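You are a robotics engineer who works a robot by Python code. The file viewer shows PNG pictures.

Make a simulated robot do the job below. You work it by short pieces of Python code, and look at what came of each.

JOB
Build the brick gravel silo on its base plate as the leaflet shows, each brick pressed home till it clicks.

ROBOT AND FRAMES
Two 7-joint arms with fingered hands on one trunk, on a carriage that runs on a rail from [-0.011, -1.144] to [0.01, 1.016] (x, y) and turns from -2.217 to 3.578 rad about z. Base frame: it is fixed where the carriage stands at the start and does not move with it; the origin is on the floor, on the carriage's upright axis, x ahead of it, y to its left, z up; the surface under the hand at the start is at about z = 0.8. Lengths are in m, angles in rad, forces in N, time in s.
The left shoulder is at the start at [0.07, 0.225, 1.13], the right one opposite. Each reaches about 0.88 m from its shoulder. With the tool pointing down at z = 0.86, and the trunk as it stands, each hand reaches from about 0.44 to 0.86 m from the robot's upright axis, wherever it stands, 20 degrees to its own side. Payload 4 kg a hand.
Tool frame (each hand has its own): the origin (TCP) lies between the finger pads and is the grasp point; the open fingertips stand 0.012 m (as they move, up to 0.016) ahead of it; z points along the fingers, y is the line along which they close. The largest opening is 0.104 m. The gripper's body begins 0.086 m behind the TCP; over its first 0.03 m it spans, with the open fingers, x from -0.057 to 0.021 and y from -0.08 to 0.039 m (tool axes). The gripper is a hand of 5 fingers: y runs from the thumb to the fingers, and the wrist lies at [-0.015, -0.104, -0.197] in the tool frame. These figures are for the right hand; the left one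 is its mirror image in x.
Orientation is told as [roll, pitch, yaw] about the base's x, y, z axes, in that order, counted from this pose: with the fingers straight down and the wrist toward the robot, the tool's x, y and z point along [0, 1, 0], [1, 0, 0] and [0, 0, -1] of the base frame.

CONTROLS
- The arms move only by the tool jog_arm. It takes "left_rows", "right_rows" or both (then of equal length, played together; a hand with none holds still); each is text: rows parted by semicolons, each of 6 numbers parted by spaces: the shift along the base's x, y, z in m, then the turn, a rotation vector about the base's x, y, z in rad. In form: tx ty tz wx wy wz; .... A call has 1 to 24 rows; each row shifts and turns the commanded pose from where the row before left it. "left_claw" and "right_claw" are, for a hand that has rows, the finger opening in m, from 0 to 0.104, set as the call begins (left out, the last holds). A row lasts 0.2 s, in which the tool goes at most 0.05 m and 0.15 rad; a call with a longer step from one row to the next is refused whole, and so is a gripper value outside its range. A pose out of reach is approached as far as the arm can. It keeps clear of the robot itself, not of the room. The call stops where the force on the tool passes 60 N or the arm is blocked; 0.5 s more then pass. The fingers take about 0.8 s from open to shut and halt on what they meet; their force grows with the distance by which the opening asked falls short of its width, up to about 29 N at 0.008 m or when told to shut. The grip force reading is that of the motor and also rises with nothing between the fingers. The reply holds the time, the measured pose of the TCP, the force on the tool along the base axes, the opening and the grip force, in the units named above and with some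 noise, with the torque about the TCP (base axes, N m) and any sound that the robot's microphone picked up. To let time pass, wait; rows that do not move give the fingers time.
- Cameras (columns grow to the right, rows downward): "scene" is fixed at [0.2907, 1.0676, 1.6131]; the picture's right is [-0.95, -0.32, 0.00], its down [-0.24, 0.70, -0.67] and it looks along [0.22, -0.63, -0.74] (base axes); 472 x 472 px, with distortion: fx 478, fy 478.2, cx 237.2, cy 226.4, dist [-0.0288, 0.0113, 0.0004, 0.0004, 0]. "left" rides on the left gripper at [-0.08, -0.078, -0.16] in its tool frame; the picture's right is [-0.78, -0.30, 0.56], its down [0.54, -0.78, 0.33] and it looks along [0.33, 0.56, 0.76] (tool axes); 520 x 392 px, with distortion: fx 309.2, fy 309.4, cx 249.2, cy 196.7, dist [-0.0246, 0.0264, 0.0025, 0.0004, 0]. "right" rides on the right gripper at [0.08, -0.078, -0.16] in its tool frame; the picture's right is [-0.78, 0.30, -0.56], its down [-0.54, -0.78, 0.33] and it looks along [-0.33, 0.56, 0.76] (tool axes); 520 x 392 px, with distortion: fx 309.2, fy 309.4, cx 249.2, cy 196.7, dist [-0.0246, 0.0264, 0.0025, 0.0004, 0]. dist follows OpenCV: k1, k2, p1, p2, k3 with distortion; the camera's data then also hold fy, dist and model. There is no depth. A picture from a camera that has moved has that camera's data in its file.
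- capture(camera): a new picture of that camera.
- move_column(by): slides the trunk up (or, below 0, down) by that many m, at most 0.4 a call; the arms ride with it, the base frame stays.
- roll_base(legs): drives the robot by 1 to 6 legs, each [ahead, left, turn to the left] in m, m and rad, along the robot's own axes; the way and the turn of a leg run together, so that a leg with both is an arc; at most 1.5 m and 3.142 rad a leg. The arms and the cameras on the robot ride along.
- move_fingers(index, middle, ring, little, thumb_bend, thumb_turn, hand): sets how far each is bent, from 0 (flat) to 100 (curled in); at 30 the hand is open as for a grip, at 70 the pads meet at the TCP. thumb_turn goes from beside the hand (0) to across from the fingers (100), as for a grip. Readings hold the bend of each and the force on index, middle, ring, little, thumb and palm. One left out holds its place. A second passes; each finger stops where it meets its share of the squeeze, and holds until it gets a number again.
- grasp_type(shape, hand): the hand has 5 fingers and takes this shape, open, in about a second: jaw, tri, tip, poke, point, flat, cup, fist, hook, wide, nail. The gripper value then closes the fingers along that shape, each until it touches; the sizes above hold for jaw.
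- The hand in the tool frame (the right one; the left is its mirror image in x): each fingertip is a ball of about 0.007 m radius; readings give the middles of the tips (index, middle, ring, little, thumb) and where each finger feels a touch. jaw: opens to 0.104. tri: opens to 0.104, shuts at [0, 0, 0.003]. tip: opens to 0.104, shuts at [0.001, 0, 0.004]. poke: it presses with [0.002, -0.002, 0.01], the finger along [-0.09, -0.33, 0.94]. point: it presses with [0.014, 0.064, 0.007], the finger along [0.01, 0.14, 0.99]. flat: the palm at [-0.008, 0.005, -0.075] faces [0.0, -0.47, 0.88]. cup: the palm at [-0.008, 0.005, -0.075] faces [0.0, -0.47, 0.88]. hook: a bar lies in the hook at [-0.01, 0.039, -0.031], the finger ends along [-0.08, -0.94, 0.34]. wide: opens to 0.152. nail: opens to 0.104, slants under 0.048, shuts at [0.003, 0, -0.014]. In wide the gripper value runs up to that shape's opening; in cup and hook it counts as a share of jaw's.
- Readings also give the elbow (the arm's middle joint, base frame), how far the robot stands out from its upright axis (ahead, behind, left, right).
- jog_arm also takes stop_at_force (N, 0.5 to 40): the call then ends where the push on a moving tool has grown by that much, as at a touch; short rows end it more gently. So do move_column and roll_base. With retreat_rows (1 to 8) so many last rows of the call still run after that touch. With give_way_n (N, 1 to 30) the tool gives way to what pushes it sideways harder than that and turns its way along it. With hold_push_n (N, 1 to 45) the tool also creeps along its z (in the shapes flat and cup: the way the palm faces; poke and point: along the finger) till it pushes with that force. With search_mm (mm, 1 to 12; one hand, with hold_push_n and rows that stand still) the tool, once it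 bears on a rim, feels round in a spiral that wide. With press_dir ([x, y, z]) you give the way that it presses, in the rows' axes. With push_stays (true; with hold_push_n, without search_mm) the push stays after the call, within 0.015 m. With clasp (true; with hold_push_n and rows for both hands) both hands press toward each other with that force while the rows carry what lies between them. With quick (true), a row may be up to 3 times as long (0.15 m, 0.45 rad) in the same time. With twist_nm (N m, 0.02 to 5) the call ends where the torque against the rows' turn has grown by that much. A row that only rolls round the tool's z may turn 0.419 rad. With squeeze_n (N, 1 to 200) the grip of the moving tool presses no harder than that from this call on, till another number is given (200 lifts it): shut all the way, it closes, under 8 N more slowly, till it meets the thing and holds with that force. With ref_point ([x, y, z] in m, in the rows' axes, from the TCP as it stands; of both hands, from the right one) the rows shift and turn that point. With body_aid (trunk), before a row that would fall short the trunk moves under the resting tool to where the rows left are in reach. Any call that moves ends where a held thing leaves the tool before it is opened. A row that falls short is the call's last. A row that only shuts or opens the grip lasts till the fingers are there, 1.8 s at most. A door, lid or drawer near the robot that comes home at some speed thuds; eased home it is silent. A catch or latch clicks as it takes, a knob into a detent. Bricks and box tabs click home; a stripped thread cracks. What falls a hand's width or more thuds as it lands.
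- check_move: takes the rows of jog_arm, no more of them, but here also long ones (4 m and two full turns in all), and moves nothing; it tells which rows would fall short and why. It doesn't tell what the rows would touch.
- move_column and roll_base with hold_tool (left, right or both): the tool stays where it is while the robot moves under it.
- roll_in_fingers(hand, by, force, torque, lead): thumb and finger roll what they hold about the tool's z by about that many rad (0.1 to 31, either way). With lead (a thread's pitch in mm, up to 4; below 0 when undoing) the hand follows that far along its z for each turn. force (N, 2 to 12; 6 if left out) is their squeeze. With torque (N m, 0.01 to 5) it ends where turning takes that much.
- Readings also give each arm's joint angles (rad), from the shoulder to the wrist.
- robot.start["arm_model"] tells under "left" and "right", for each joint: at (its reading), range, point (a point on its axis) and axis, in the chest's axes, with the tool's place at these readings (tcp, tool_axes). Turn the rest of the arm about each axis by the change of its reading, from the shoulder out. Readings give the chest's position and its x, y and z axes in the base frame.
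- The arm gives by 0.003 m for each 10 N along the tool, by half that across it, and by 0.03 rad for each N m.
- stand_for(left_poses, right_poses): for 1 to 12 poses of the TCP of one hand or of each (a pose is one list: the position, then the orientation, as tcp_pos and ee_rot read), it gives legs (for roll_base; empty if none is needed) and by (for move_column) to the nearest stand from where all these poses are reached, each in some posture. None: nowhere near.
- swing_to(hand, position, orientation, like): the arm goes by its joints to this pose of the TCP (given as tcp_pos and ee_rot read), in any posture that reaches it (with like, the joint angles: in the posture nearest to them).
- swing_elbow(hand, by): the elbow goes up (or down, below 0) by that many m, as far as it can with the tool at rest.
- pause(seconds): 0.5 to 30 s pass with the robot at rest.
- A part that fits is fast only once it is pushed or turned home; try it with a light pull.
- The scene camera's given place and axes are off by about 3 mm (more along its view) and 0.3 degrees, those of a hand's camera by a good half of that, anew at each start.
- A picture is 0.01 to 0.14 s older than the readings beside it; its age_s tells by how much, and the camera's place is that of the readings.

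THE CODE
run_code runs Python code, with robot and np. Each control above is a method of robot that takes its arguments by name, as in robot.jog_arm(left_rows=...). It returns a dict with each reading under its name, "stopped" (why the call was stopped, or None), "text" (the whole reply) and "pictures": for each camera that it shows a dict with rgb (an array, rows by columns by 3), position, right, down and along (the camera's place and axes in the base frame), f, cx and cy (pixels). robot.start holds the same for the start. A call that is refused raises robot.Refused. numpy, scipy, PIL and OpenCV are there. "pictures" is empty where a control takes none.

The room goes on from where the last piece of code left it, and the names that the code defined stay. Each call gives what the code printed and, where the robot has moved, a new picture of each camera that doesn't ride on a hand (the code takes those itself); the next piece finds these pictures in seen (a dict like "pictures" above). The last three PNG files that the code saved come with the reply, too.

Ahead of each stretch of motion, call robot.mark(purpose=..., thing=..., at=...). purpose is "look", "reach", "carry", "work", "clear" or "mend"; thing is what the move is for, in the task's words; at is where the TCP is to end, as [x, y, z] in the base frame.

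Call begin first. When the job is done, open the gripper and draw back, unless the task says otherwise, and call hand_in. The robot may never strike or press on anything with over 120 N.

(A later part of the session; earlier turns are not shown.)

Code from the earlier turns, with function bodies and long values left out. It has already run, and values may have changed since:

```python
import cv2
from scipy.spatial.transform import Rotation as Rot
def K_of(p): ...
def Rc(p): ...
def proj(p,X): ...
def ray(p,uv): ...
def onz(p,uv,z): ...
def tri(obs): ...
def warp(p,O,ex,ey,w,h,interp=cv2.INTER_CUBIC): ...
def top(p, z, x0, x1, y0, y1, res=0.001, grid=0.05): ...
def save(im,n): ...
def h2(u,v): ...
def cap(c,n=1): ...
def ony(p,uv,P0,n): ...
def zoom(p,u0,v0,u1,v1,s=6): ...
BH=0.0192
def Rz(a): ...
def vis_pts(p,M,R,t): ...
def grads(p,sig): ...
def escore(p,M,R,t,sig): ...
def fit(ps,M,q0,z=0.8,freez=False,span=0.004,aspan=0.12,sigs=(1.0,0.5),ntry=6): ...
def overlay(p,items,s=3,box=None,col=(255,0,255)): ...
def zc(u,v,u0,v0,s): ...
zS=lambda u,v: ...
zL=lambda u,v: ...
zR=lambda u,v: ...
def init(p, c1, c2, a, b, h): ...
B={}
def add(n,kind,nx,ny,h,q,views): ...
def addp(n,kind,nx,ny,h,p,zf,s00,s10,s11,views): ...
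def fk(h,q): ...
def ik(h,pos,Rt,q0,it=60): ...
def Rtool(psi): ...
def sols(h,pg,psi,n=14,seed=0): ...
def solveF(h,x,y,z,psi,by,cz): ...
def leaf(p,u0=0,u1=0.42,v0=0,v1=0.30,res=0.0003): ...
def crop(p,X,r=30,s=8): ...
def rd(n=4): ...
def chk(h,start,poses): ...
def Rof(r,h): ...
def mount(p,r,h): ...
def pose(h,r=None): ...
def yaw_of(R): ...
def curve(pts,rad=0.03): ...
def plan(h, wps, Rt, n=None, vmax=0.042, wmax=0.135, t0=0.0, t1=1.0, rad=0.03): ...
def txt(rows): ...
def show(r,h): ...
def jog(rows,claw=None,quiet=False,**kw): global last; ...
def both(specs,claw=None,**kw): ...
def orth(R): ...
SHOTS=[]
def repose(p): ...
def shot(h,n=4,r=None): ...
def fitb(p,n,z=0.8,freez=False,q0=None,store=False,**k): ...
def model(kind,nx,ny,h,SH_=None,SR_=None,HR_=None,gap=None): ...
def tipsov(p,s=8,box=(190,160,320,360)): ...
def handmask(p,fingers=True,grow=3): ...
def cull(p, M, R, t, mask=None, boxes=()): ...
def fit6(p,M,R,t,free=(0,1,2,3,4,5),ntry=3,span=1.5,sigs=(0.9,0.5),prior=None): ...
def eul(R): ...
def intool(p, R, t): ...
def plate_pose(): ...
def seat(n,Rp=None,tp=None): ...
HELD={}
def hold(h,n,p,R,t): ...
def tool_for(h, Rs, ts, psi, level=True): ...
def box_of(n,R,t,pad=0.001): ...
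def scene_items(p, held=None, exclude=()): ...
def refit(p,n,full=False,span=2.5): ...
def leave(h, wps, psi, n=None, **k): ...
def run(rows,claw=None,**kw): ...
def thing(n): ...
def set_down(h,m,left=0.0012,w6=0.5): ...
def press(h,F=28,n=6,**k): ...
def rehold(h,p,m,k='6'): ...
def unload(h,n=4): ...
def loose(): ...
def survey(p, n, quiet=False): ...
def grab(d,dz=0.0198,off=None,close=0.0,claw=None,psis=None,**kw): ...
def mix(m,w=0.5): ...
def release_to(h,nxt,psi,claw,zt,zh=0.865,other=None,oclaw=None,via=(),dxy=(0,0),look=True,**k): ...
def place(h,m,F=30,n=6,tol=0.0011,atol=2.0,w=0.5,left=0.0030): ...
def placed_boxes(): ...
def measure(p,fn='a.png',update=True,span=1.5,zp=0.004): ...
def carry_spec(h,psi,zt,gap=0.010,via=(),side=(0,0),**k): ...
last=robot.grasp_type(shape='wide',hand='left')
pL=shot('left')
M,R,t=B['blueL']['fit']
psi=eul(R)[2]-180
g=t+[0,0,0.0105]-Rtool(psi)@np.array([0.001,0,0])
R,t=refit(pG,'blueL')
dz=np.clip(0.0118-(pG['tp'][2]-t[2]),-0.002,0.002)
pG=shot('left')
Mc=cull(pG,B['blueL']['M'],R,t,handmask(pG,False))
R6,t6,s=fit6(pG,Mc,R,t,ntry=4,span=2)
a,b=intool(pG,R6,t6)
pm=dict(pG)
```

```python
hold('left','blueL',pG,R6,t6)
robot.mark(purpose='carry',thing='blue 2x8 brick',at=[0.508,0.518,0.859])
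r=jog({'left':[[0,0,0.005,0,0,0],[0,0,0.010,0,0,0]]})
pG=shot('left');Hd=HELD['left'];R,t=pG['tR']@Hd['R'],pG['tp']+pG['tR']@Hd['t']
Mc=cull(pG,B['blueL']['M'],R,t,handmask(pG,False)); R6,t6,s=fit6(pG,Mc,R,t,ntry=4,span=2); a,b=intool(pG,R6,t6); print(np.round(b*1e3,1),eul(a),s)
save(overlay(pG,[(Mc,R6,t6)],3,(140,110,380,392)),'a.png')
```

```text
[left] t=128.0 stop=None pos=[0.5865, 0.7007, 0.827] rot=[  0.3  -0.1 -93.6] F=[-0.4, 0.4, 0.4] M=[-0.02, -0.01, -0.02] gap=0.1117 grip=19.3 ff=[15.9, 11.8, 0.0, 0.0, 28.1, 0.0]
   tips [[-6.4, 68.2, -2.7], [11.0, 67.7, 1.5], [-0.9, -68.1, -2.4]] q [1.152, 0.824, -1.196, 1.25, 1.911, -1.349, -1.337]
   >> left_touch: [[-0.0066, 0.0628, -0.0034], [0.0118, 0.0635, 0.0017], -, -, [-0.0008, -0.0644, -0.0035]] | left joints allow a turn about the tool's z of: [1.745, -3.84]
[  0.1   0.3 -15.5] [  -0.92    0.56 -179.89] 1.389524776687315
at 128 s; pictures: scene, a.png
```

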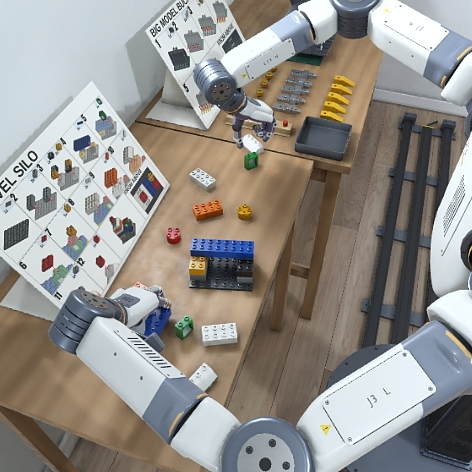

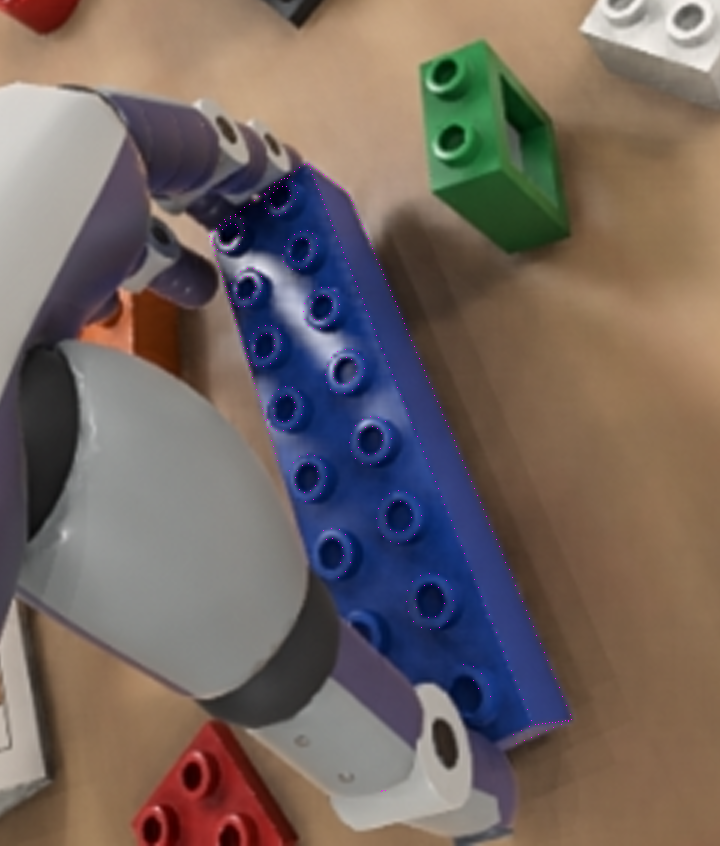

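```python
last=robot.pause(seconds=1.0);show(last,'left')
pG2=shot('left'); hold('left','blueL',pG,R6,t6);Hd=HELD['left'];R,t=pG2['tR']@Hd['R'],pG2['tp']+pG2['tR']@Hd['t']
R7,t7,s=fit6(pG2,Mc,R,t,ntry=2,span=.5); a,b=intool(pG2,R7,t7); print(np.round(b*1e3,1),eul(a),s)
g1=cv2.cvtColor(pG['rgb'],cv2.COLOR_RGB2GRAY);g2=cv2.cvtColor(pG2['rgb'],cv2.COLOR_RGB2GRAY)
uv=proj(pG,B['blueL']['st']@R6.T+t6).astype(np.float32).reshape(-1,1,2)
uv2,st_,_=cv2.calcOpticalFlowPyrLK(g1,g2,uv,None,winSize=(15,15),maxLevel=1); print(np.round((uv2-uv).reshape(-1,2),2).tolist())
```

```text
[left] t=129.0 stop=None pos=[0.5867, 0.7009, 0.8271] rot=[  0.3  -0.1 -93.6] F=[0.3, 1.0, -0.8] M=[0.04, 0.0, 0.01] gap=0.1129 grip=18.0 ff=[14.3, 9.5, 0.0, 0.0, 24.3, 0.1]
   tips [[-6.4, 68.2, -2.7], [11.0, 67.7, 1.5], [-0.3, -67.9, -1.9]] q [1.152, 0.824, -1.196, 1.25, 1.911, -1.349, -1.337]
   >> left_mean force: [-0.07, 0.03, -0.1] | left_touch: [[-0.0058, 0.0626, -0.0029], [0.0108, 0.0631, 0.0008], -, -, [0.0002, -0.064, -0.0024]] | right_mean force: [0.12, 0.04, -0.04]
[ -0.2   0.2 -15.1] [3.4000e-01 1.5000e-01 1.7968e+02] 1.4004182511814098
[[0.03999999910593033, -0.11999999731779099], [-0.3799999952316284, -0.5099999904632568], [-0.09000000357627869, 0.03999999910593033], [0.07000000029802322, -0.550000011920929], [-0.15000000596046448, -0.03999999910593033], [-0.6499999761581421, -0.07000000029802322], [-0.7300000190734863, 0.3100000023841858], [-0.7599999904632568, 0.10999999940395355], [-0.949999988079071, 0.28999999165534973], [-1.0700000524520874, 0.28999999165534973], [-1.1299999952316284, 0.5099999904632568], [-1.4700000286102295, 0.5], [-1.4500000476837158, 0.6800000071525574], [-1.75, 0.7300000190734863], [-4.480000019073486, -1.5099999904632568], [-2.200000047683716, 1.2599999904632568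]]
at 129 s; pictures: scene
```

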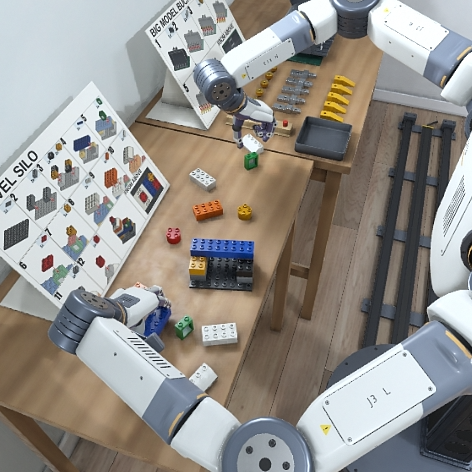

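```python
hold('left','blueL',pG2,Rz(np.radians(eul(R7)[2])),t7)
both({'left':carry_spec('left',15,0.895,gap=0.012,side=(0,0.006),wmax=0.12)})
pA=shot('left');m=measure(pA,span=3,zp=0.001)
```

```text
[left] t=133.9 stop=None pos=[0.5038, 0.5255, 0.8744] rot=[-0.2  0.1 15.1] F=[0.2, -0.4, 0.5] M=[0.01, 0.01, -0.02] gap=0.1118 grip=14.4 ff=[11.7, 9.3, 0.0, 0.0, 21.1, 0.0]
   tips [[-6.1, 66.7, -0.9], [11.4, 66.3, 2.2], [-1.0, -69.2, -2.9]] q [1.223, 0.55, -1.401, 2.091, 0.658, -1.787, 1.649]
   >> left_touch: [[-0.0063, 0.0612, -0.0018], [0.0098, 0.062, 0.002], -, -, [-0.0008, -0.0664, -0.0034]] | left joints allow a turn about the tool's z of: [4.363, -1.396]
plate [0.5111 0.5028 0.8012] 14.98 s 1.43 1798
 held3 off seat (a,b,z mm) [-3.   7.1 13.5] tilt/yaw [-0.5  0.2  0.2] s 1.46 | in tool [ -1.9  -0.6 -15.1] [0.3, -0.0, -179.9]
 held6 off seat (a,b,z mm) [-3.2  7.5 13.3] tilt/yaw [0.4 1.  0.5] s 1.54 | in tool [ -2.   -0.2 -15.3] [-0.5, -0.9, -179.6]
at 134 s; pictures: scene, a.png
```

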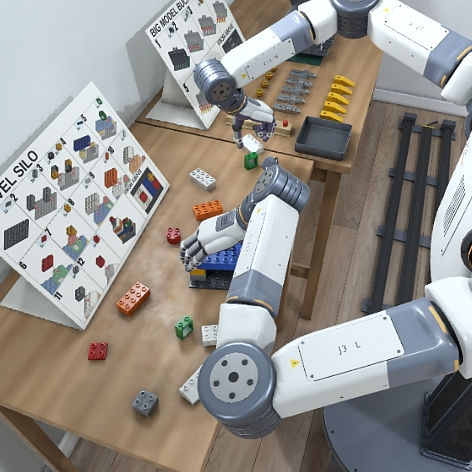

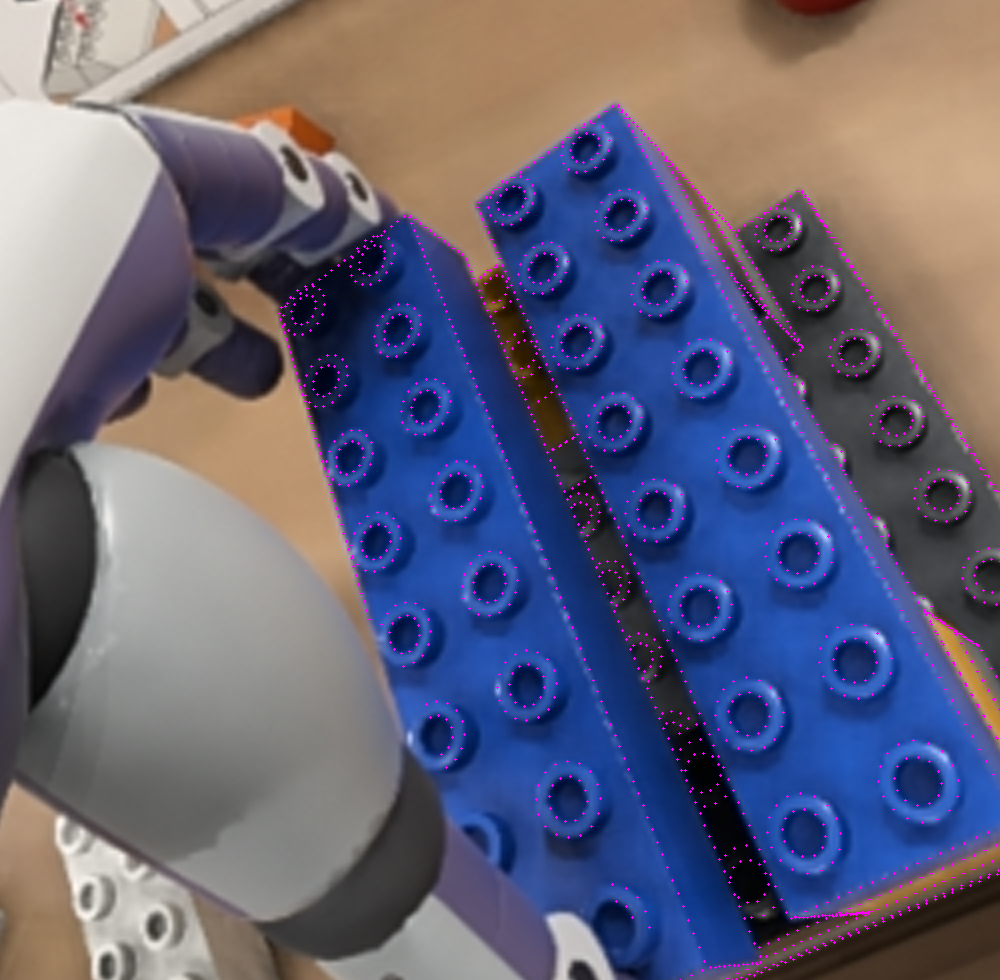

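```python
ok,m=place('left',m,F=33,n=7,w=0.8,atol=1.0)
```

```text
[left] t=135.3 stop=None pos=[0.5082, 0.5176, 0.8647] rot=[-0.2 -0.5 14.6] F=[-2.1, 0.3, 4.6] M=[0.08, -0.23, 0.05] gap=0.1118 grip=18.0 ff=[14.7, 10.2, 0.0, 0.0, 25.7, 0.0]
   tips [[-6.1, 66.7, -0.9], [11.4, 66.3, 2.2], [0.2, -69.2, -3.2]] q [1.21, 0.529, -1.419, 2.065, 0.623, -1.768, 1.649]
   >> left_touch: [[-0.0059, 0.0621, -0.0024], [0.0109, 0.0618, 0.002], -, -, [-0.001, -0.0662, -0.0032]] | left joints allow a turn about the tool's z of: [4.363, -1.396]
plate [0.5115 0.5026 0.8   ] 14.79 s 1.49 1521
 held3 off seat (a,b,z mm) [-1.3 -0.8  5. ] tilt/yaw [-0.5 -0.5 -0.4] s 1.67 | in tool [ -2.1  -0.1 -15.1] [0.3, -0.1, 179.7]
 held6 off seat (a,b,z mm) [-1.1 -0.1  4.4] tilt/yaw [ 0.4 -0.1 -0.3] s 1.73 | in tool [ -1.9   0.6 -15.8] [-0.6, -0.4, 179.8]
[left] t=135.9 stop=None pos=[0.5086, 0.5174, 0.8646] rot=[-0.3 -0.6 14.9] F=[-0.8, -0.4, 4.2] M=[0.03, -0.24, -0.06] gap=0.1117 grip=13.8 ff=[10.6, 8.0, 0.0, 0.0, 18.8, 0.1]
   tips [[-6.1, 66.7, -0.9], [11.4, 66.3, 2.2], [-0.2, -69.5, -3.6]] q [1.21, 0.529, -1.417, 2.063, 0.623, -1.772, 1.655]
   >> left_touch: [[-0.006, 0.0617, -0.0028], [0.0112, 0.0622, 0.0019], -, -, [-0.0003, -0.0657, -0.0032]] | left joints allow a turn about the tool's z of: [4.363, -1.396]
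plate [0.5116 0.5025 0.7999] 14.83 s 1.51 1530
 held3 off seat (a,b,z mm) [-1.  -1.1  4.9] tilt/yaw [-0.6 -0.5 -0.2] s 1.68 | in tool [ -2.   -0.1 -15.1] [0.3, -0.1, 179.8]
 held6 off seat (a,b,z mm) [-1.  -0.6  4.7] tilt/yaw [0.3 0.1 0. ] s 1.72 | in tool [ -2.1   0.4 -15.3] [-0.6, -0.6, 180.0]
[left] t=136.9 stop=None pos=[0.5104, 0.5191, 0.8649] rot=[-0.4 -0.2 15. ] F=[-0.4, -0.3, 3.3] M=[0.03, -0.1, -0.04] gap=0.112 grip=16.9 ff=[13.9, 10.6, 0.1, 0.0, 24.9, 0.0]
   tips [[-5.9, 66.2, -1.1], [10.3, 65.9, 1.7], [0.1, -67.8, -3.1]] q [1.208, 0.531, -1.414, 2.059, 0.628, -1.766, 1.649]
   >> left_touch: [[-0.0058, 0.0611, -0.0018], [0.0098, 0.0617, 0.001], -, -, [-0.0003, -0.0655, -0.0026]] | left joints allow a turn about the tool's z of: [4.363, -1.396]
plate [0.5129 0.5031 0.8009] 14.96 s 1.48 1560
 held3 off seat (a,b,z mm) [-0.3 -0.8  4.3] tilt/yaw [-0.7 -0.1 -0.1] s 1.66 | in tool [ -2.1  -0.7 -15.1] [0.3, -0.1, 179.8]
 held6 off seat (a,b,z mm) [-0.1 -0.   3.7] tilt/yaw [ 0.4  0.3 -0. ] s 1.71 | in tool [ -1.9   0.  -15.7] [-0.8, -0.4, 180.0]
[left] t=138.6 stop=None pos=[0.5112, 0.5187, 0.8587] rot=[-1.2 -0.5 15.1] F=[-4.3, 1.3, 30.9] M=[-0.1, 0.28, 0.0] gap=0.1137 grip=20.1 ff=[15.5, 7.3, 0.1, 0.0, 27.2, 0.1]
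   tips [[-5.7, 67.7, -2.0], [11.3, 67.4, 0.3], [0.1, -67.8, -3.1]] q [1.189, 0.534, -1.417, 2.051, 0.604, -1.745, 1.649]
   >> left_mean force: [-2.54, 0.47, 22.36] | left_touch: [[-0.0065, 0.0631, -0.0052], [0.0112, 0.063, -0.0002], -, -, [0.0002, -0.0642, -0.0064]] | right_mean force: [0.17, 0.05, -0.3] | left joints allow a turn about the tool's z of: [4.363, -1.396] | heard: click
CLICK
plate [0.5144 0.5037 0.8012] 15.11 s 1.46 1515
 held3 off seat (a,b,z mm) [ 1.2  0.5 -2.2] tilt/yaw [-1.5 -0.4 -0.1] s 1.38 | in tool [  0.3   1.5 -15.1] [0.3, -0.0, 179.9]
 held6 off seat (a,b,z mm) [ 0.6  0.4 -1. ] tilt/yaw [ 0.  -0.7 -0.4] s 1.53 | in tool [ -0.3   1.4 -13.9] [-1.2, 0.2, 179.6]
at 139 s; pictures: scene, a.png
```

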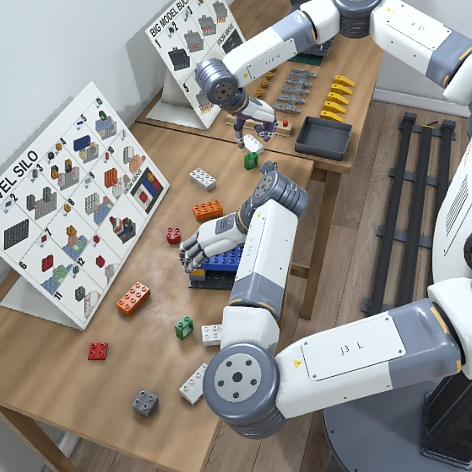

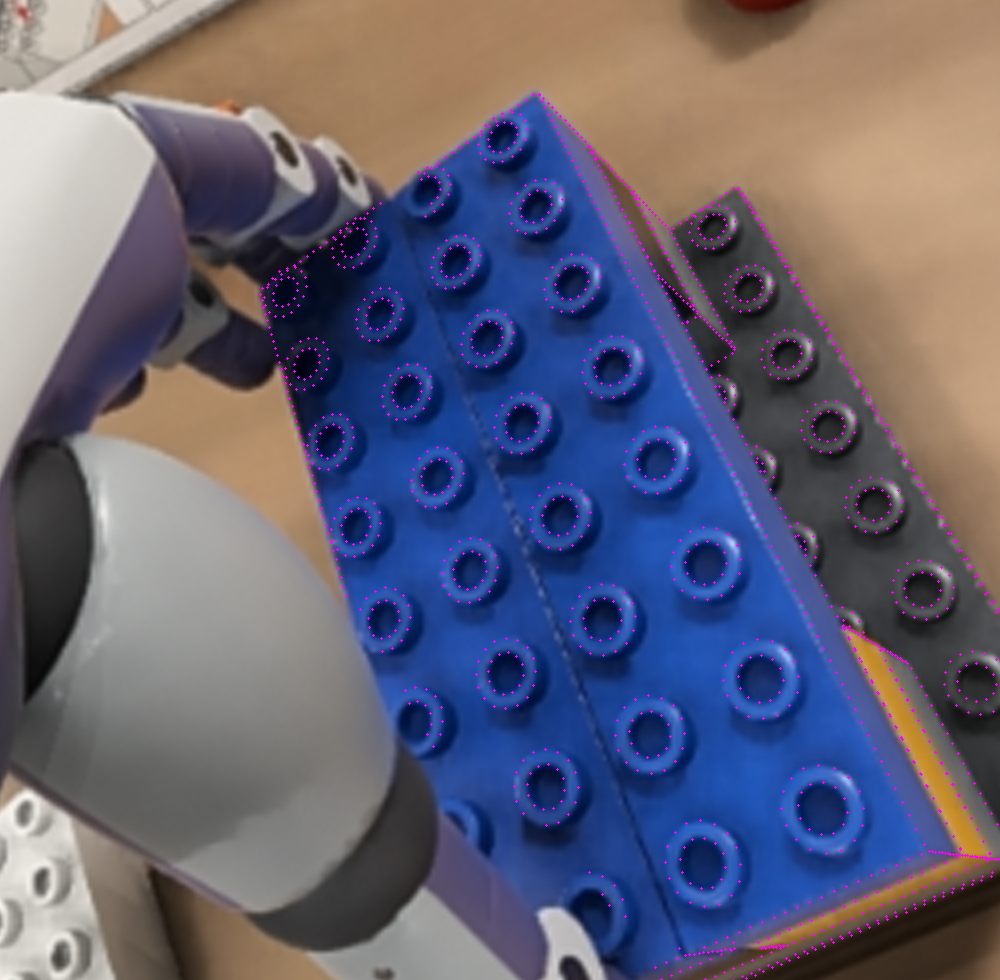

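```python
pL=release_to('left','greenL',-112,0.146,0.895,zh=0.885,look=False)
last=robot.grasp_type(shape='tip',hand='left');show(last,'left');print(np.array(last['left_fingertips'])*1e3,last['left_bend'])
pR=shot('right');survey(pR,'greenR')
grab({'right':'greenR'},dz=0.030,squeeze_n=15)
show(last,'right')
```

```text
unloaded to [-0.8, 0.2, -0.2]
left [0.5288, 0.6619, 0.8837] [ 1.000e-01 -3.000e-01 -1.119e+02] [0.3, 0.5, 0.1] None []
[left] t=146.9 stop=None pos=[0.5289, 0.662, 0.8838] rot=[ 2.000e-01 -1.000e-01 -1.117e+02] F=[0.8, 0.1, 0.7] M=[0.01, 0.0, -0.01] gap=0.092 grip=0.1 ff=[0.1, 0.0, 0.0, 0.0, 0.0, 0.0]
   tips [[-0.2, 59.2, 2.0], [8.8, -2.9, -46.0], [-1.6, -60.1, 0.5]] q [1.257, 0.86, -1.258, 1.477, 1.998, -1.487, -1.379]
[[ -0.2  59.2   2. ]
 [  8.8  -2.9 -46. ]
 [ 25.3  -7.4 -52.6]
 [ 35.7  -8.2 -56.7]
 [ -1.6 -60.1   0.5]] [31.0, 92.0, 93.0, 93.0, 34.0, 97.0]
greenR z0.7986, slopeR z0.8013
greenR [0.5528 0.1685 0.8006] 50.25 s 1.43 182
right at [0.5528, 0.1704, 0.8301] F [0.6, -0.1, -0.5] [0.0, 0.1, 0.0, 0.1, 0.0, 0.1] None
right gap 0.0229 ff [9.3, 0.7, 0.1, 0.1, 9.5, 0.0] tips [[10.1, 22.1, 4.3], [-10.1, 13.4, 2.6], [-0.9, -17.5, 2.0]]
greenR in tool [  4.3   3.  -30. ] [ 9.0000e-02  2.2000e-01 -1.7058e+02] 0.87 | 6dof [  3.7   0.4 -30.1] [   3.47   -1.43 -171.12] 1.27
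[right] t=151.6 stop=None pos=[0.5526, 0.1704, 0.83] rot=[ 1.000e-01  2.000e-01 -1.297e+02] F=[0.5, 0.8, 3.1] M=[-0.05, 0.0, 0.0] gap=0.0229 grip=14.4 ff=[9.3, 0.7, 0.1, 0.1, 9.5, 0.0]
   tips [[10.1, 22.1, 4.3], [-10.1, 13.4, 2.6], [-0.9, -17.5, 2.0]] q [1.7, 0.475, -2.147, 1.316, -1.389, 1.745, -0.124]
   >> left_mean force: [-0.2, 0.11, -0.15] | right_mean force: [-0.23, 0.11, 0.89] | right_touch: [[0.0088, 0.018, 0.0042], [-0.003, 0.0148, 0.0009], -, -, [0.0, -0.0123, 0.0023]] | right joints allow a turn about the tool's z of: [3.142, -2.618]
at 152 s; pictures: scene, b.png
```

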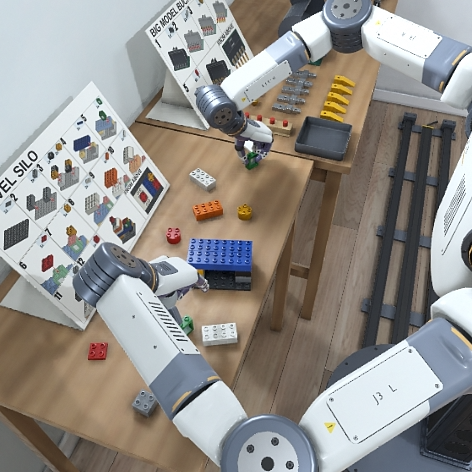

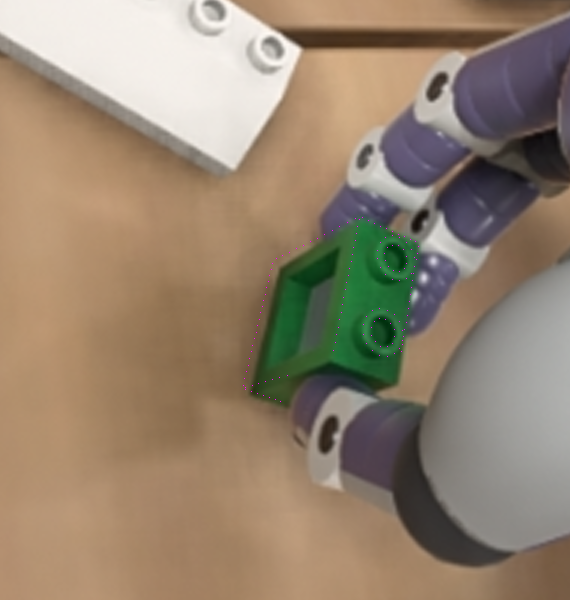

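```python
def win_model():
    M,st=model('box',2,1,2*BH-0.0002); E=[M]; a=0.0108;b=0.00775;z0=0.0075;z1=0.0325
    for s in(-1,1):
        for p,q in[((-a,z0),(a,z0)),((-a,z1),(a,z1)),((-a,z0),(-a,z1)),((a,z0),(a,z1))]:
            p=np.array([p[0],s*b,p[1]]);q=np.array([q[0],s*b,q[1]]);t=((np.arange(12)+.5)/12)[:,None]
            E.append(np.c_[p+t*(q-p),np.tile(np.r_[(q-p)/np.linalg.norm(q-p),0,s,0,0,s,0,.4],(12,1))])
    return np.vstack(E)
WM=win_model()
pG=SHOTS[-1];Hd=HELD['right'];R,t=pG['tR']@Hd['R'],pG['tp']+pG['tR']@Hd['t']
Mc=cull(pG,B['greenR']['M'],R,t,handmask(pG,False))
R6,t6,s=fit6(pG,Mc,R,t,ntry=10,span=3); a,b=intool(pG,R6,t6); print(np.round(b*1e3,1),eul(a),s,np.round(t6,4),eul(R6))
c=proj(pG,t6).astype(int)
im1=overlay(pG,[(cull(pG,WM,R6,t6,handmask(pG,False)),R6,t6)],8,(c[0]-30,c[1]-60,c[0]+60,c[1]+50))
M,R,t=B['greenL']['fit'] if 'fit' in B['greenL'] else (None,None,None)
pL=shot('left');survey(pL,'greenL');M,R,t=B['greenL']['fit'];c=proj(pL,t).astype(int)
im2=overlay(pL,[(WM,R,t)],8,(c[0]-55,c[1]-60,c[0]+35,c[1]+50))
save(np.hstack([im1,im2]),'a.png')
```

```text
[  3.6   0.6 -29.8] [   3.5    -1.3  -171.22] 1.3101939893335899 [0.5508 0.1673 0.8001] [ 3.41 -1.52 59.13]
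plate [0.5153 0.5033 0.8005] 15.78, orangeL z0.8005, whiteL z0.8013, greenL z0.7991, slopeL z0.8030
greenL [0.5296 0.6621 0.801 ] 67.93 s 1.28 182
at 155 s; pictures: a.png
```

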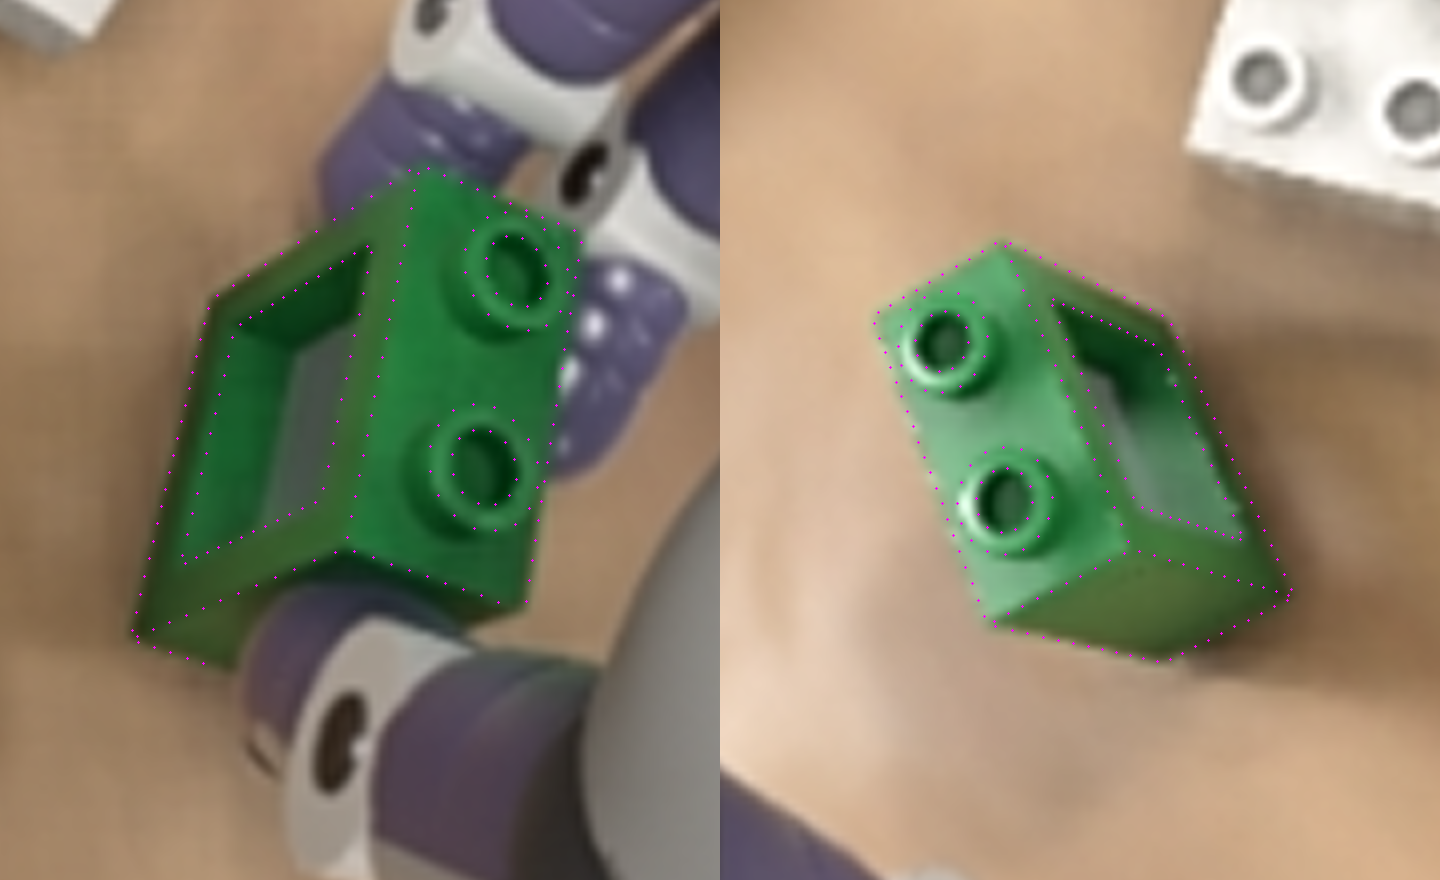

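```python
last=robot.pause(seconds=0.5);show(last,'right')
pG=shot('right');Mc=cull(pG,WM,R6,t6,handmask(pG,False))
R6,t6,s=fit6(pG,Mc,R6,t6,ntry=8,span=3); a,b=intool(pG,R6,t6); print(np.round(b*1e3,1),eul(a),s,np.round(t6,4),eul(R6))
c=proj(pG,t6).astype(int);save(overlay(pG,[(Mc,R6,t6)],8,(c[0]-30,c[1]-70,c[0]+80,c[1]+50)),'a.png')
```

```text
[right] t=157.7 stop=None pos=[0.5525, 0.1703, 0.8298] rot=[ 1.000e-01  2.000e-01 -1.297e+02] F=[-0.1, -0.5, 3.2] M=[-0.07, 0.02, 0.03] gap=0.0217 grip=14.9 ff=[12.7, 2.1, 0.1, 0.0, 12.3, 0.0]
   tips [[9.3, 22.9, 4.6], [-8.9, 13.1, 3.3], [0.8, -17.0, 3.2]] q [1.7, 0.475, -2.147, 1.316, -1.389, 1.747, -0.122]
   >> left_mean force: [0.25, -0.06, -0.17] | right_mean force: [0.11, 0.06, 2.76] | right_touch: [[0.0093, 0.019, 0.0039], [-0.0027, 0.0174, -0.0002], -, -, [0.0004, -0.0121, 0.0031]]
[  3.6   2.2 -30. ] [   1.19   -0.87 -173.52] 1.2450831183041093 [0.5521 0.1662 0.7998] [ 1.05 -1.09 56.83]
at 158 s; pictures: scene, a.png
```

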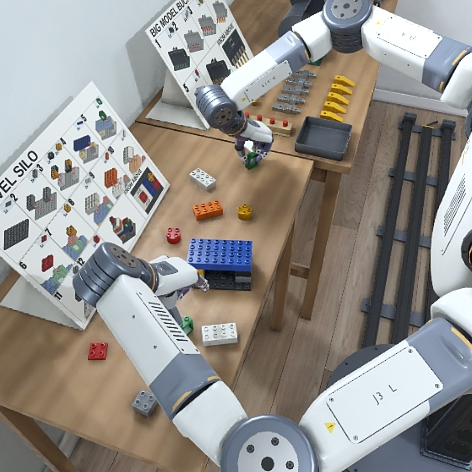

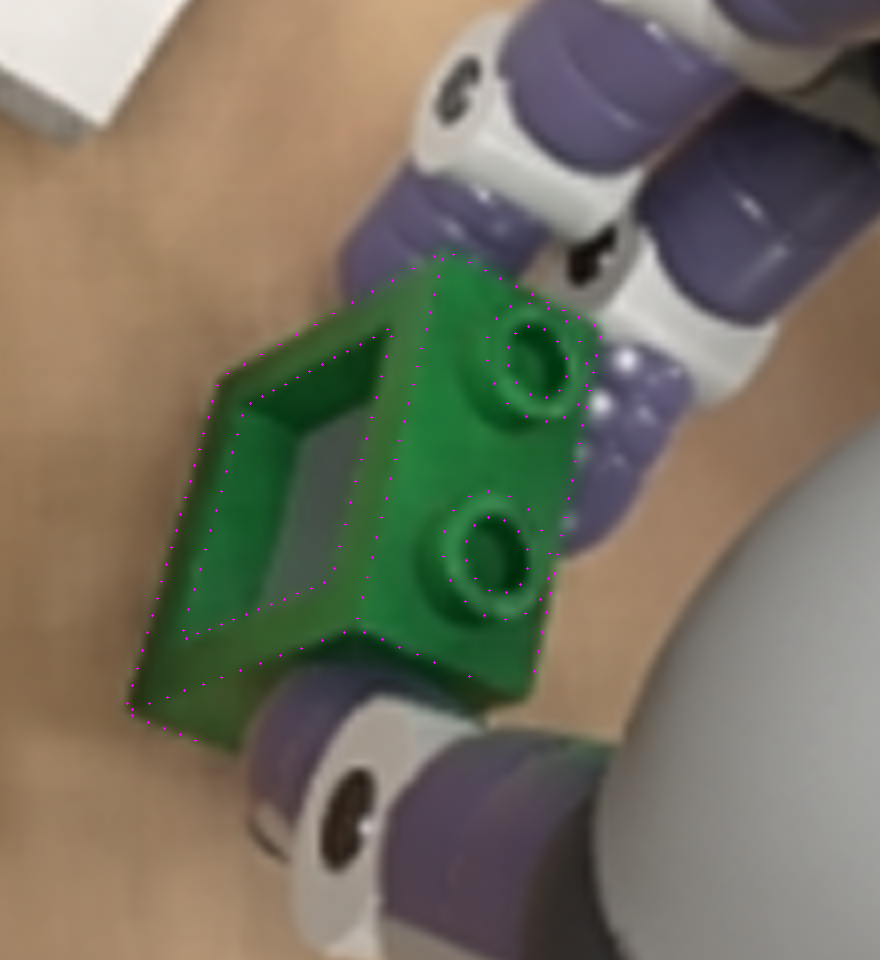

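```python
B['greenR']['M']=WM;B['greenL']['M']=WM
hold('right','greenR',pG,Rz(np.radians(eul(R6)[2])),t6)
sp=carry_spec('right',15,0.925,gap=0.012,wmax=0.147); print(len(plan('right',*sp[:2],**sp[2])))
both({'right':sp})
pA=shot('right');m=measure(pA,span=3)
```

```text
21
[right] t=164.1 stop=None pos=[0.4652, 0.4923, 0.9056] rot=[-0.2 -0.1  9.2] F=[0.1, -0.1, -0.1] M=[-0.02, -0.01, 0.0] gap=0.0229 grip=10.4 ff=[8.5, 1.9, 0.0, 0.0, 8.0, 0.1]
   tips [[8.9, 21.6, 3.8], [-8.3, 15.0, 3.0], [1.6, -18.6, 3.3]] q [1.92, 0.182, -1.993, 2.04, -2.101, 1.216, -1.274]
   >> right_touch: [[0.0092, 0.0179, 0.0041], [-0.0031, 0.0139, 0.0022], -, -, [0.0028, -0.0134, 0.0028]] | right joints allow a turn about the tool's z of: [5.236, -0.873]
plate [0.5155 0.5029 0.7992] 15.79 s 1.28 1794
 held3 off seat (a,b,z mm) [ 0.4 -1.2 12.6] tilt/yaw [-0.4 -0.2 -1.2] s 1.29 | in tool [  3.3   3.8 -29.9] [0.1, 0.2, -174.6]
 held6 off seat (a,b,z mm) [ 0.1 -3.1 12.3] tilt/yaw [-3.1  0.6 -1.4] s 1.57 | in tool [  3.1   1.8 -30.3] [2.9, -0.6, -174.8]
at 165 s; pictures: scene, a.png
```

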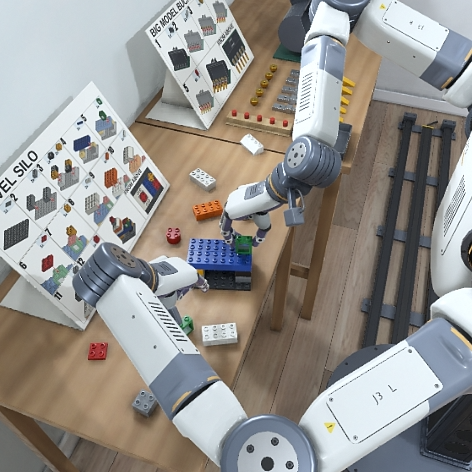

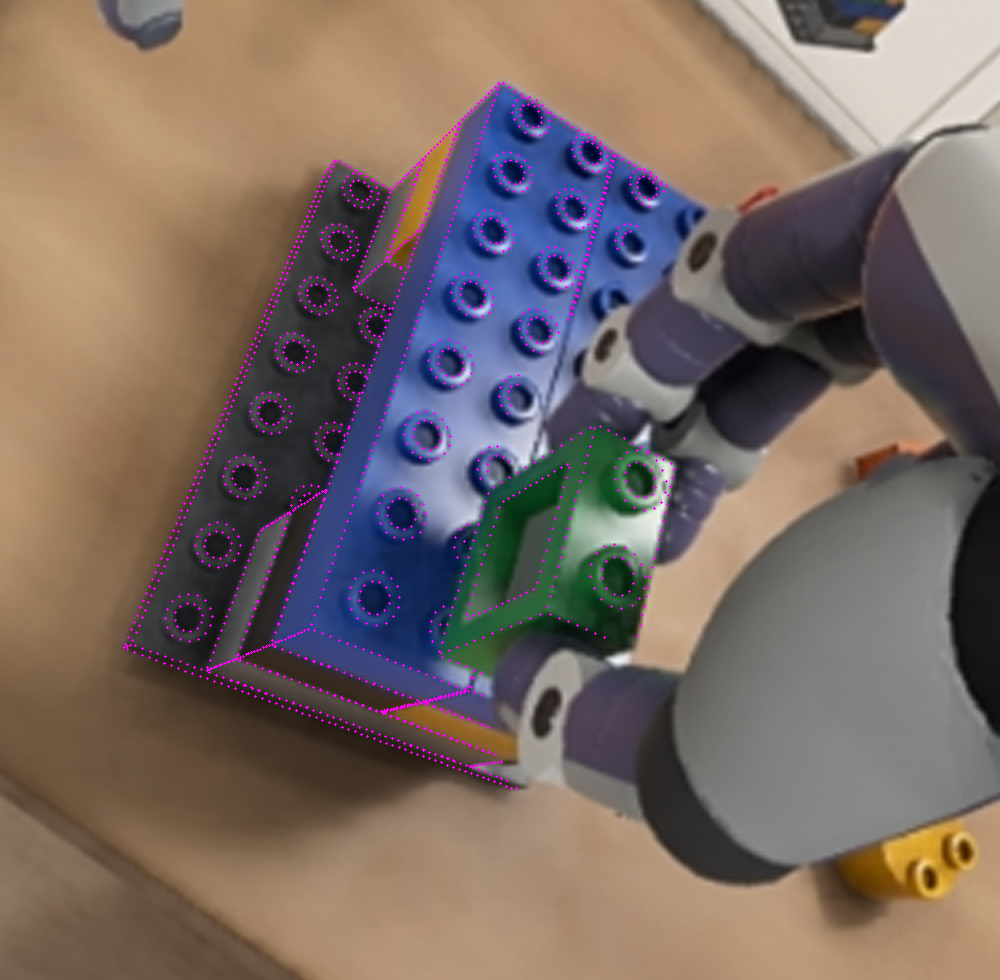

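```python
def set_down6(h,m,left=0.003,tilt=1.0):
    d,w,R,t=m['6']; w=w*[tilt,tilt,1]; gap=-d[2]; tcp=pose(h)[0]
    dd=d+(Rot.from_rotvec(w).as_matrix()-np.eye(3))@(tcp-t); ez=dd[2]-d[2]
    robot.mark(purpose='work',thing=thing(HELD[h]['n']),at=(tcp+dd).tolist())
    z1=max(0,gap-0.0065); z2=gap-left-z1
    return jog({h:[[dd[0]*.7,dd[1]*.7,-z1*.6+ez,*(w*.7)],[dd[0]*.3,dd[1]*.3,-z1*.4,*(w*.3)],[0,0,-z2*.55,0,0,0],[0,0,-z2*.45,0,0,0]]})
def rehold6(h,p,m): hold(h,HELD[h]['n'],p,m['6'][2],m['6'][3])
rehold6('right',pA,m); r=set_down6('right',m)
pB=shot('right');m=measure(pB,span=1)
```

```text
[right] t=166.2 stop=None pos=[0.4652, 0.4937, 0.8985] rot=[ 3.  -0.2 10.8] F=[-0.6, 0.9, 1.8] M=[0.02, -0.01, 0.03] gap=0.0226 grip=12.3 ff=[8.3, 2.0, 0.0, 0.1, 8.3, 0.0]
   tips [[8.9, 21.6, 3.8], [-7.7, 13.8, 2.7], [-0.1, -19.4, 3.0]] q [1.888, 0.22, -2.004, 2.059, -2.168, 1.161, -1.26]
   >> right_touch: [[0.0079, 0.0171, 0.0037], [-0.0024, 0.0142, 0.0038], -, -, [0.001, -0.0134, 0.0029]] | right joints allow a turn about the tool's z of: [5.236, -0.873]
plate [0.5159 0.5033 0.8009] 15.71 s 1.25 1600
 held3 off seat (a,b,z mm) [ 0.1 -1.   3.6] tilt/yaw [0.1 0.1 2.5] s 1.39 | in tool [  3.2   1.2 -30.2] [2.8, -0.7, -172.7]
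 held6 off seat (a,b,z mm) [-0.5  0.2  4.2] tilt/yaw [1.7 0.5 2.4] s 1.51 | in tool [  2.5   2.4 -29.8] [1.2, -1.0, -172.8]
at 167 s; pictures: scene, a.png
```

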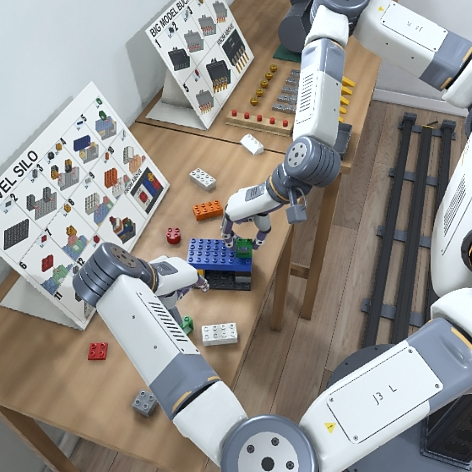

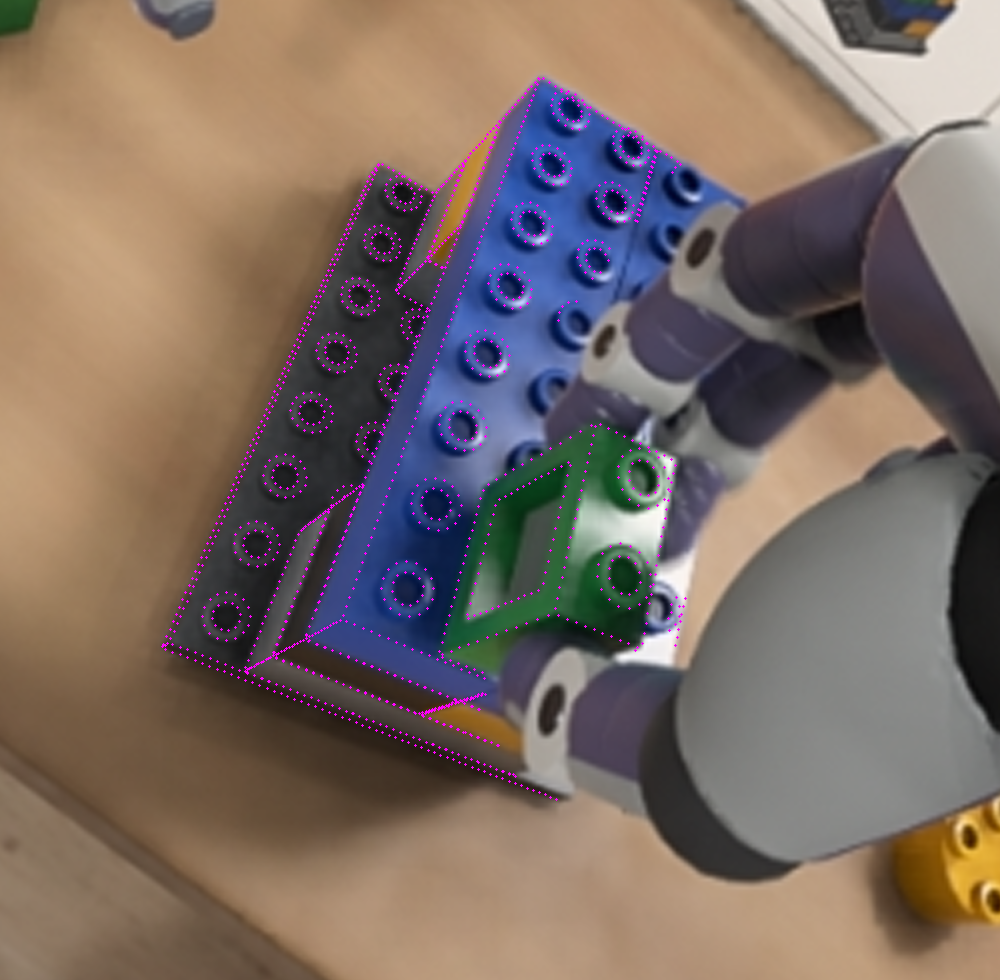

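```python
rehold6('right',pB,m)
ok=press('right',13,6,press_dir=[0,0,-1]); pB=shot('right');m=measure(pB,span=1,zp=0.0005)
```

```text
[right] t=170.3 stop=None pos=[0.4637, 0.4946, 0.8929] rot=[ 3.2 -0.6 10.5] F=[-0.1, -1.0, 10.8] M=[0.04, 0.0, -0.08] gap=0.0208 grip=15.3 ff=[13.7, 0.5, 0.0, 0.0, 14.5, 0.0]
   tips [[8.9, 21.6, 3.8], [-8.9, 10.2, 0.9], [-0.2, -18.6, 3.8]] q [1.873, 0.218, -2.012, 2.058, -2.19, 1.161, -1.248]
   >> left_mean force: [0.01, -0.18, 0.04] | right_mean force: [-0.17, -0.79, 7.46] | right_touch: [[0.0086, 0.0177, 0.0035], [-0.0027, 0.0153, -0.0012], -, -, [0.0007, -0.0129, 0.0026]] | right joints allow a turn about the tool's z of: [5.061, -0.873] | heard: click
CLICK
plate [0.5145 0.5038 0.8008] 15.89 s 1.23 1518
 held3 off seat (a,b,z mm) [ 0.2  0.3 -1.3] tilt/yaw [1.9 0.1 0.8] s 1.31 | in tool [  3.    2.  -29.8] [1.2, -1.0, -173.9]
 held6 off seat (a,b,z mm) [-0.2 -0.1 -0.3] tilt/yaw [0.3 0.1 0.2] s 1.41 | in tool [  2.6   1.6 -28.7] [2.8, -1.0, -174.5]
at 171 s; pictures: scene, a.png
```

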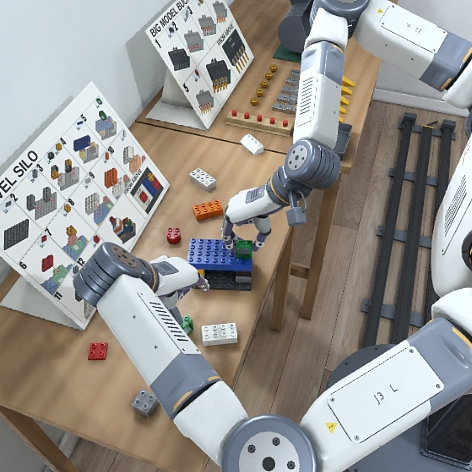

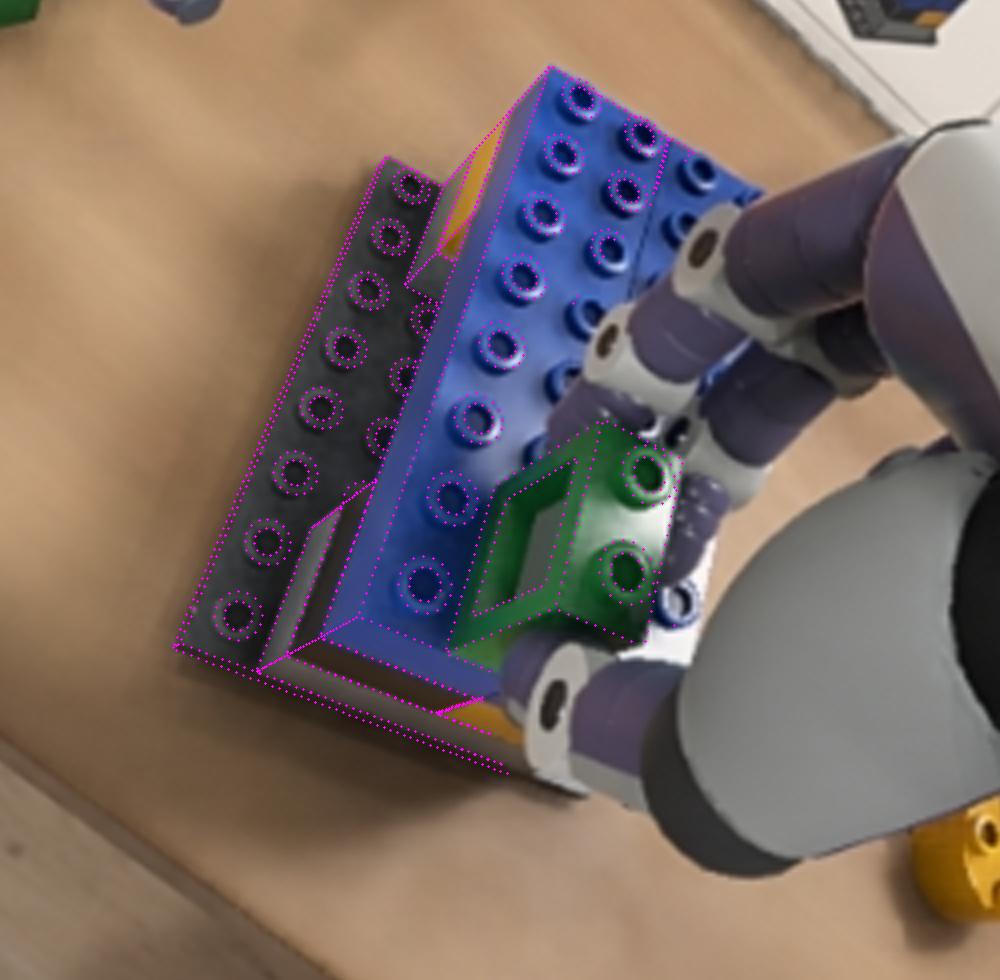

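```python
def leave(h,wps,psi,n=None,still=1,**k):
    p0=pose(h)[0]; L_=np.linalg.norm(np.diff(np.vstack([p0]+list(wps)),axis=0),axis=1)
    rows=plan(h,wps,psi,n=None if n is None else n-still,t0=min(0.5,0.04/L_.sum()),**k)
    return np.vstack([np.tile([0,0,0.0008/still,0,0,0],(still,1)),rows-np.array([0,0,0.0008/len(rows),0,0,0])])
pR=release_to('right','yround',-35,0.052,0.945,zh=0.90,dxy=(-0.01,-0.11),look=False,still=2)
pL=shot('left');survey(pL,'greenL')
grab({'left':'greenL'},dz=0.029,claw={'left':0.048},squeeze_n=18)
show(last,'left')
```

```text
unloaded to [1.0, -0.5, 0.8]
right [0.5077, 0.2276, 0.9015] [ -0.2  -0.3 -34.9] [0.7, -0.1, -0.1] None []
plate [0.5144 0.5037 0.7999] 16.6, orangeL z0.7998, whiteL z0.8006, greenL z0.7990, slopeL z0.8027
greenL [0.5292 0.6625 0.8005] 68.01 s 1.26 230
left at [0.5284, 0.662, 0.8305] F [-0.2, -0.5, 0.3] [0.0, 0.0, 0.1, 0.1, 0.0, 0.0] None
left gap 0.0278 ff [15.7, 0.0, 0.0, 0.0, 15.6, 0.1] tips [[0.1, 19.8, 2.9], [7.6, -4.2, -53.0], [0.7, -20.6, 2.9]]
greenL in tool [  0.7   0.4 -29. ] [ 1.7000e-01 -1.7000e-01  1.7958e+02] 1.57 | 6dof [  1.6   1.1 -30.8] [ 4.7000e-01 -9.0000e-02  1.7931e+02] 1.59
[left] t=180.6 stop=None pos=[0.5279, 0.662, 0.8303] rot=[   0.2   -0.2 -112.2] F=[0.0, -0.1, 0.2] M=[0.02, -0.02, 0.0] gap=0.0278 grip=17.9 ff=[15.7, 0.0, 0.0, 0.0, 15.6, 0.1]
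   tips [[0.1, 19.8, 2.9], [7.6, -4.2, -53.0], [0.7, -20.6, 2.9]] q [1.168, 0.836, -1.269, 1.431, 1.951, -1.429, -1.457]
   >> left_mean force: [-0.06, 0.0, 0.05] | left_touch: [[-0.0007, 0.0152, 0.0029], -, -, -, [0.0008, -0.0153, 0.0039]] | right_mean force: [-0.04, 0.01, -0.1] | left joints allow a turn about the tool's z of: [1.92, -3.84]
at 181 s; pictures: scene, b.png
```

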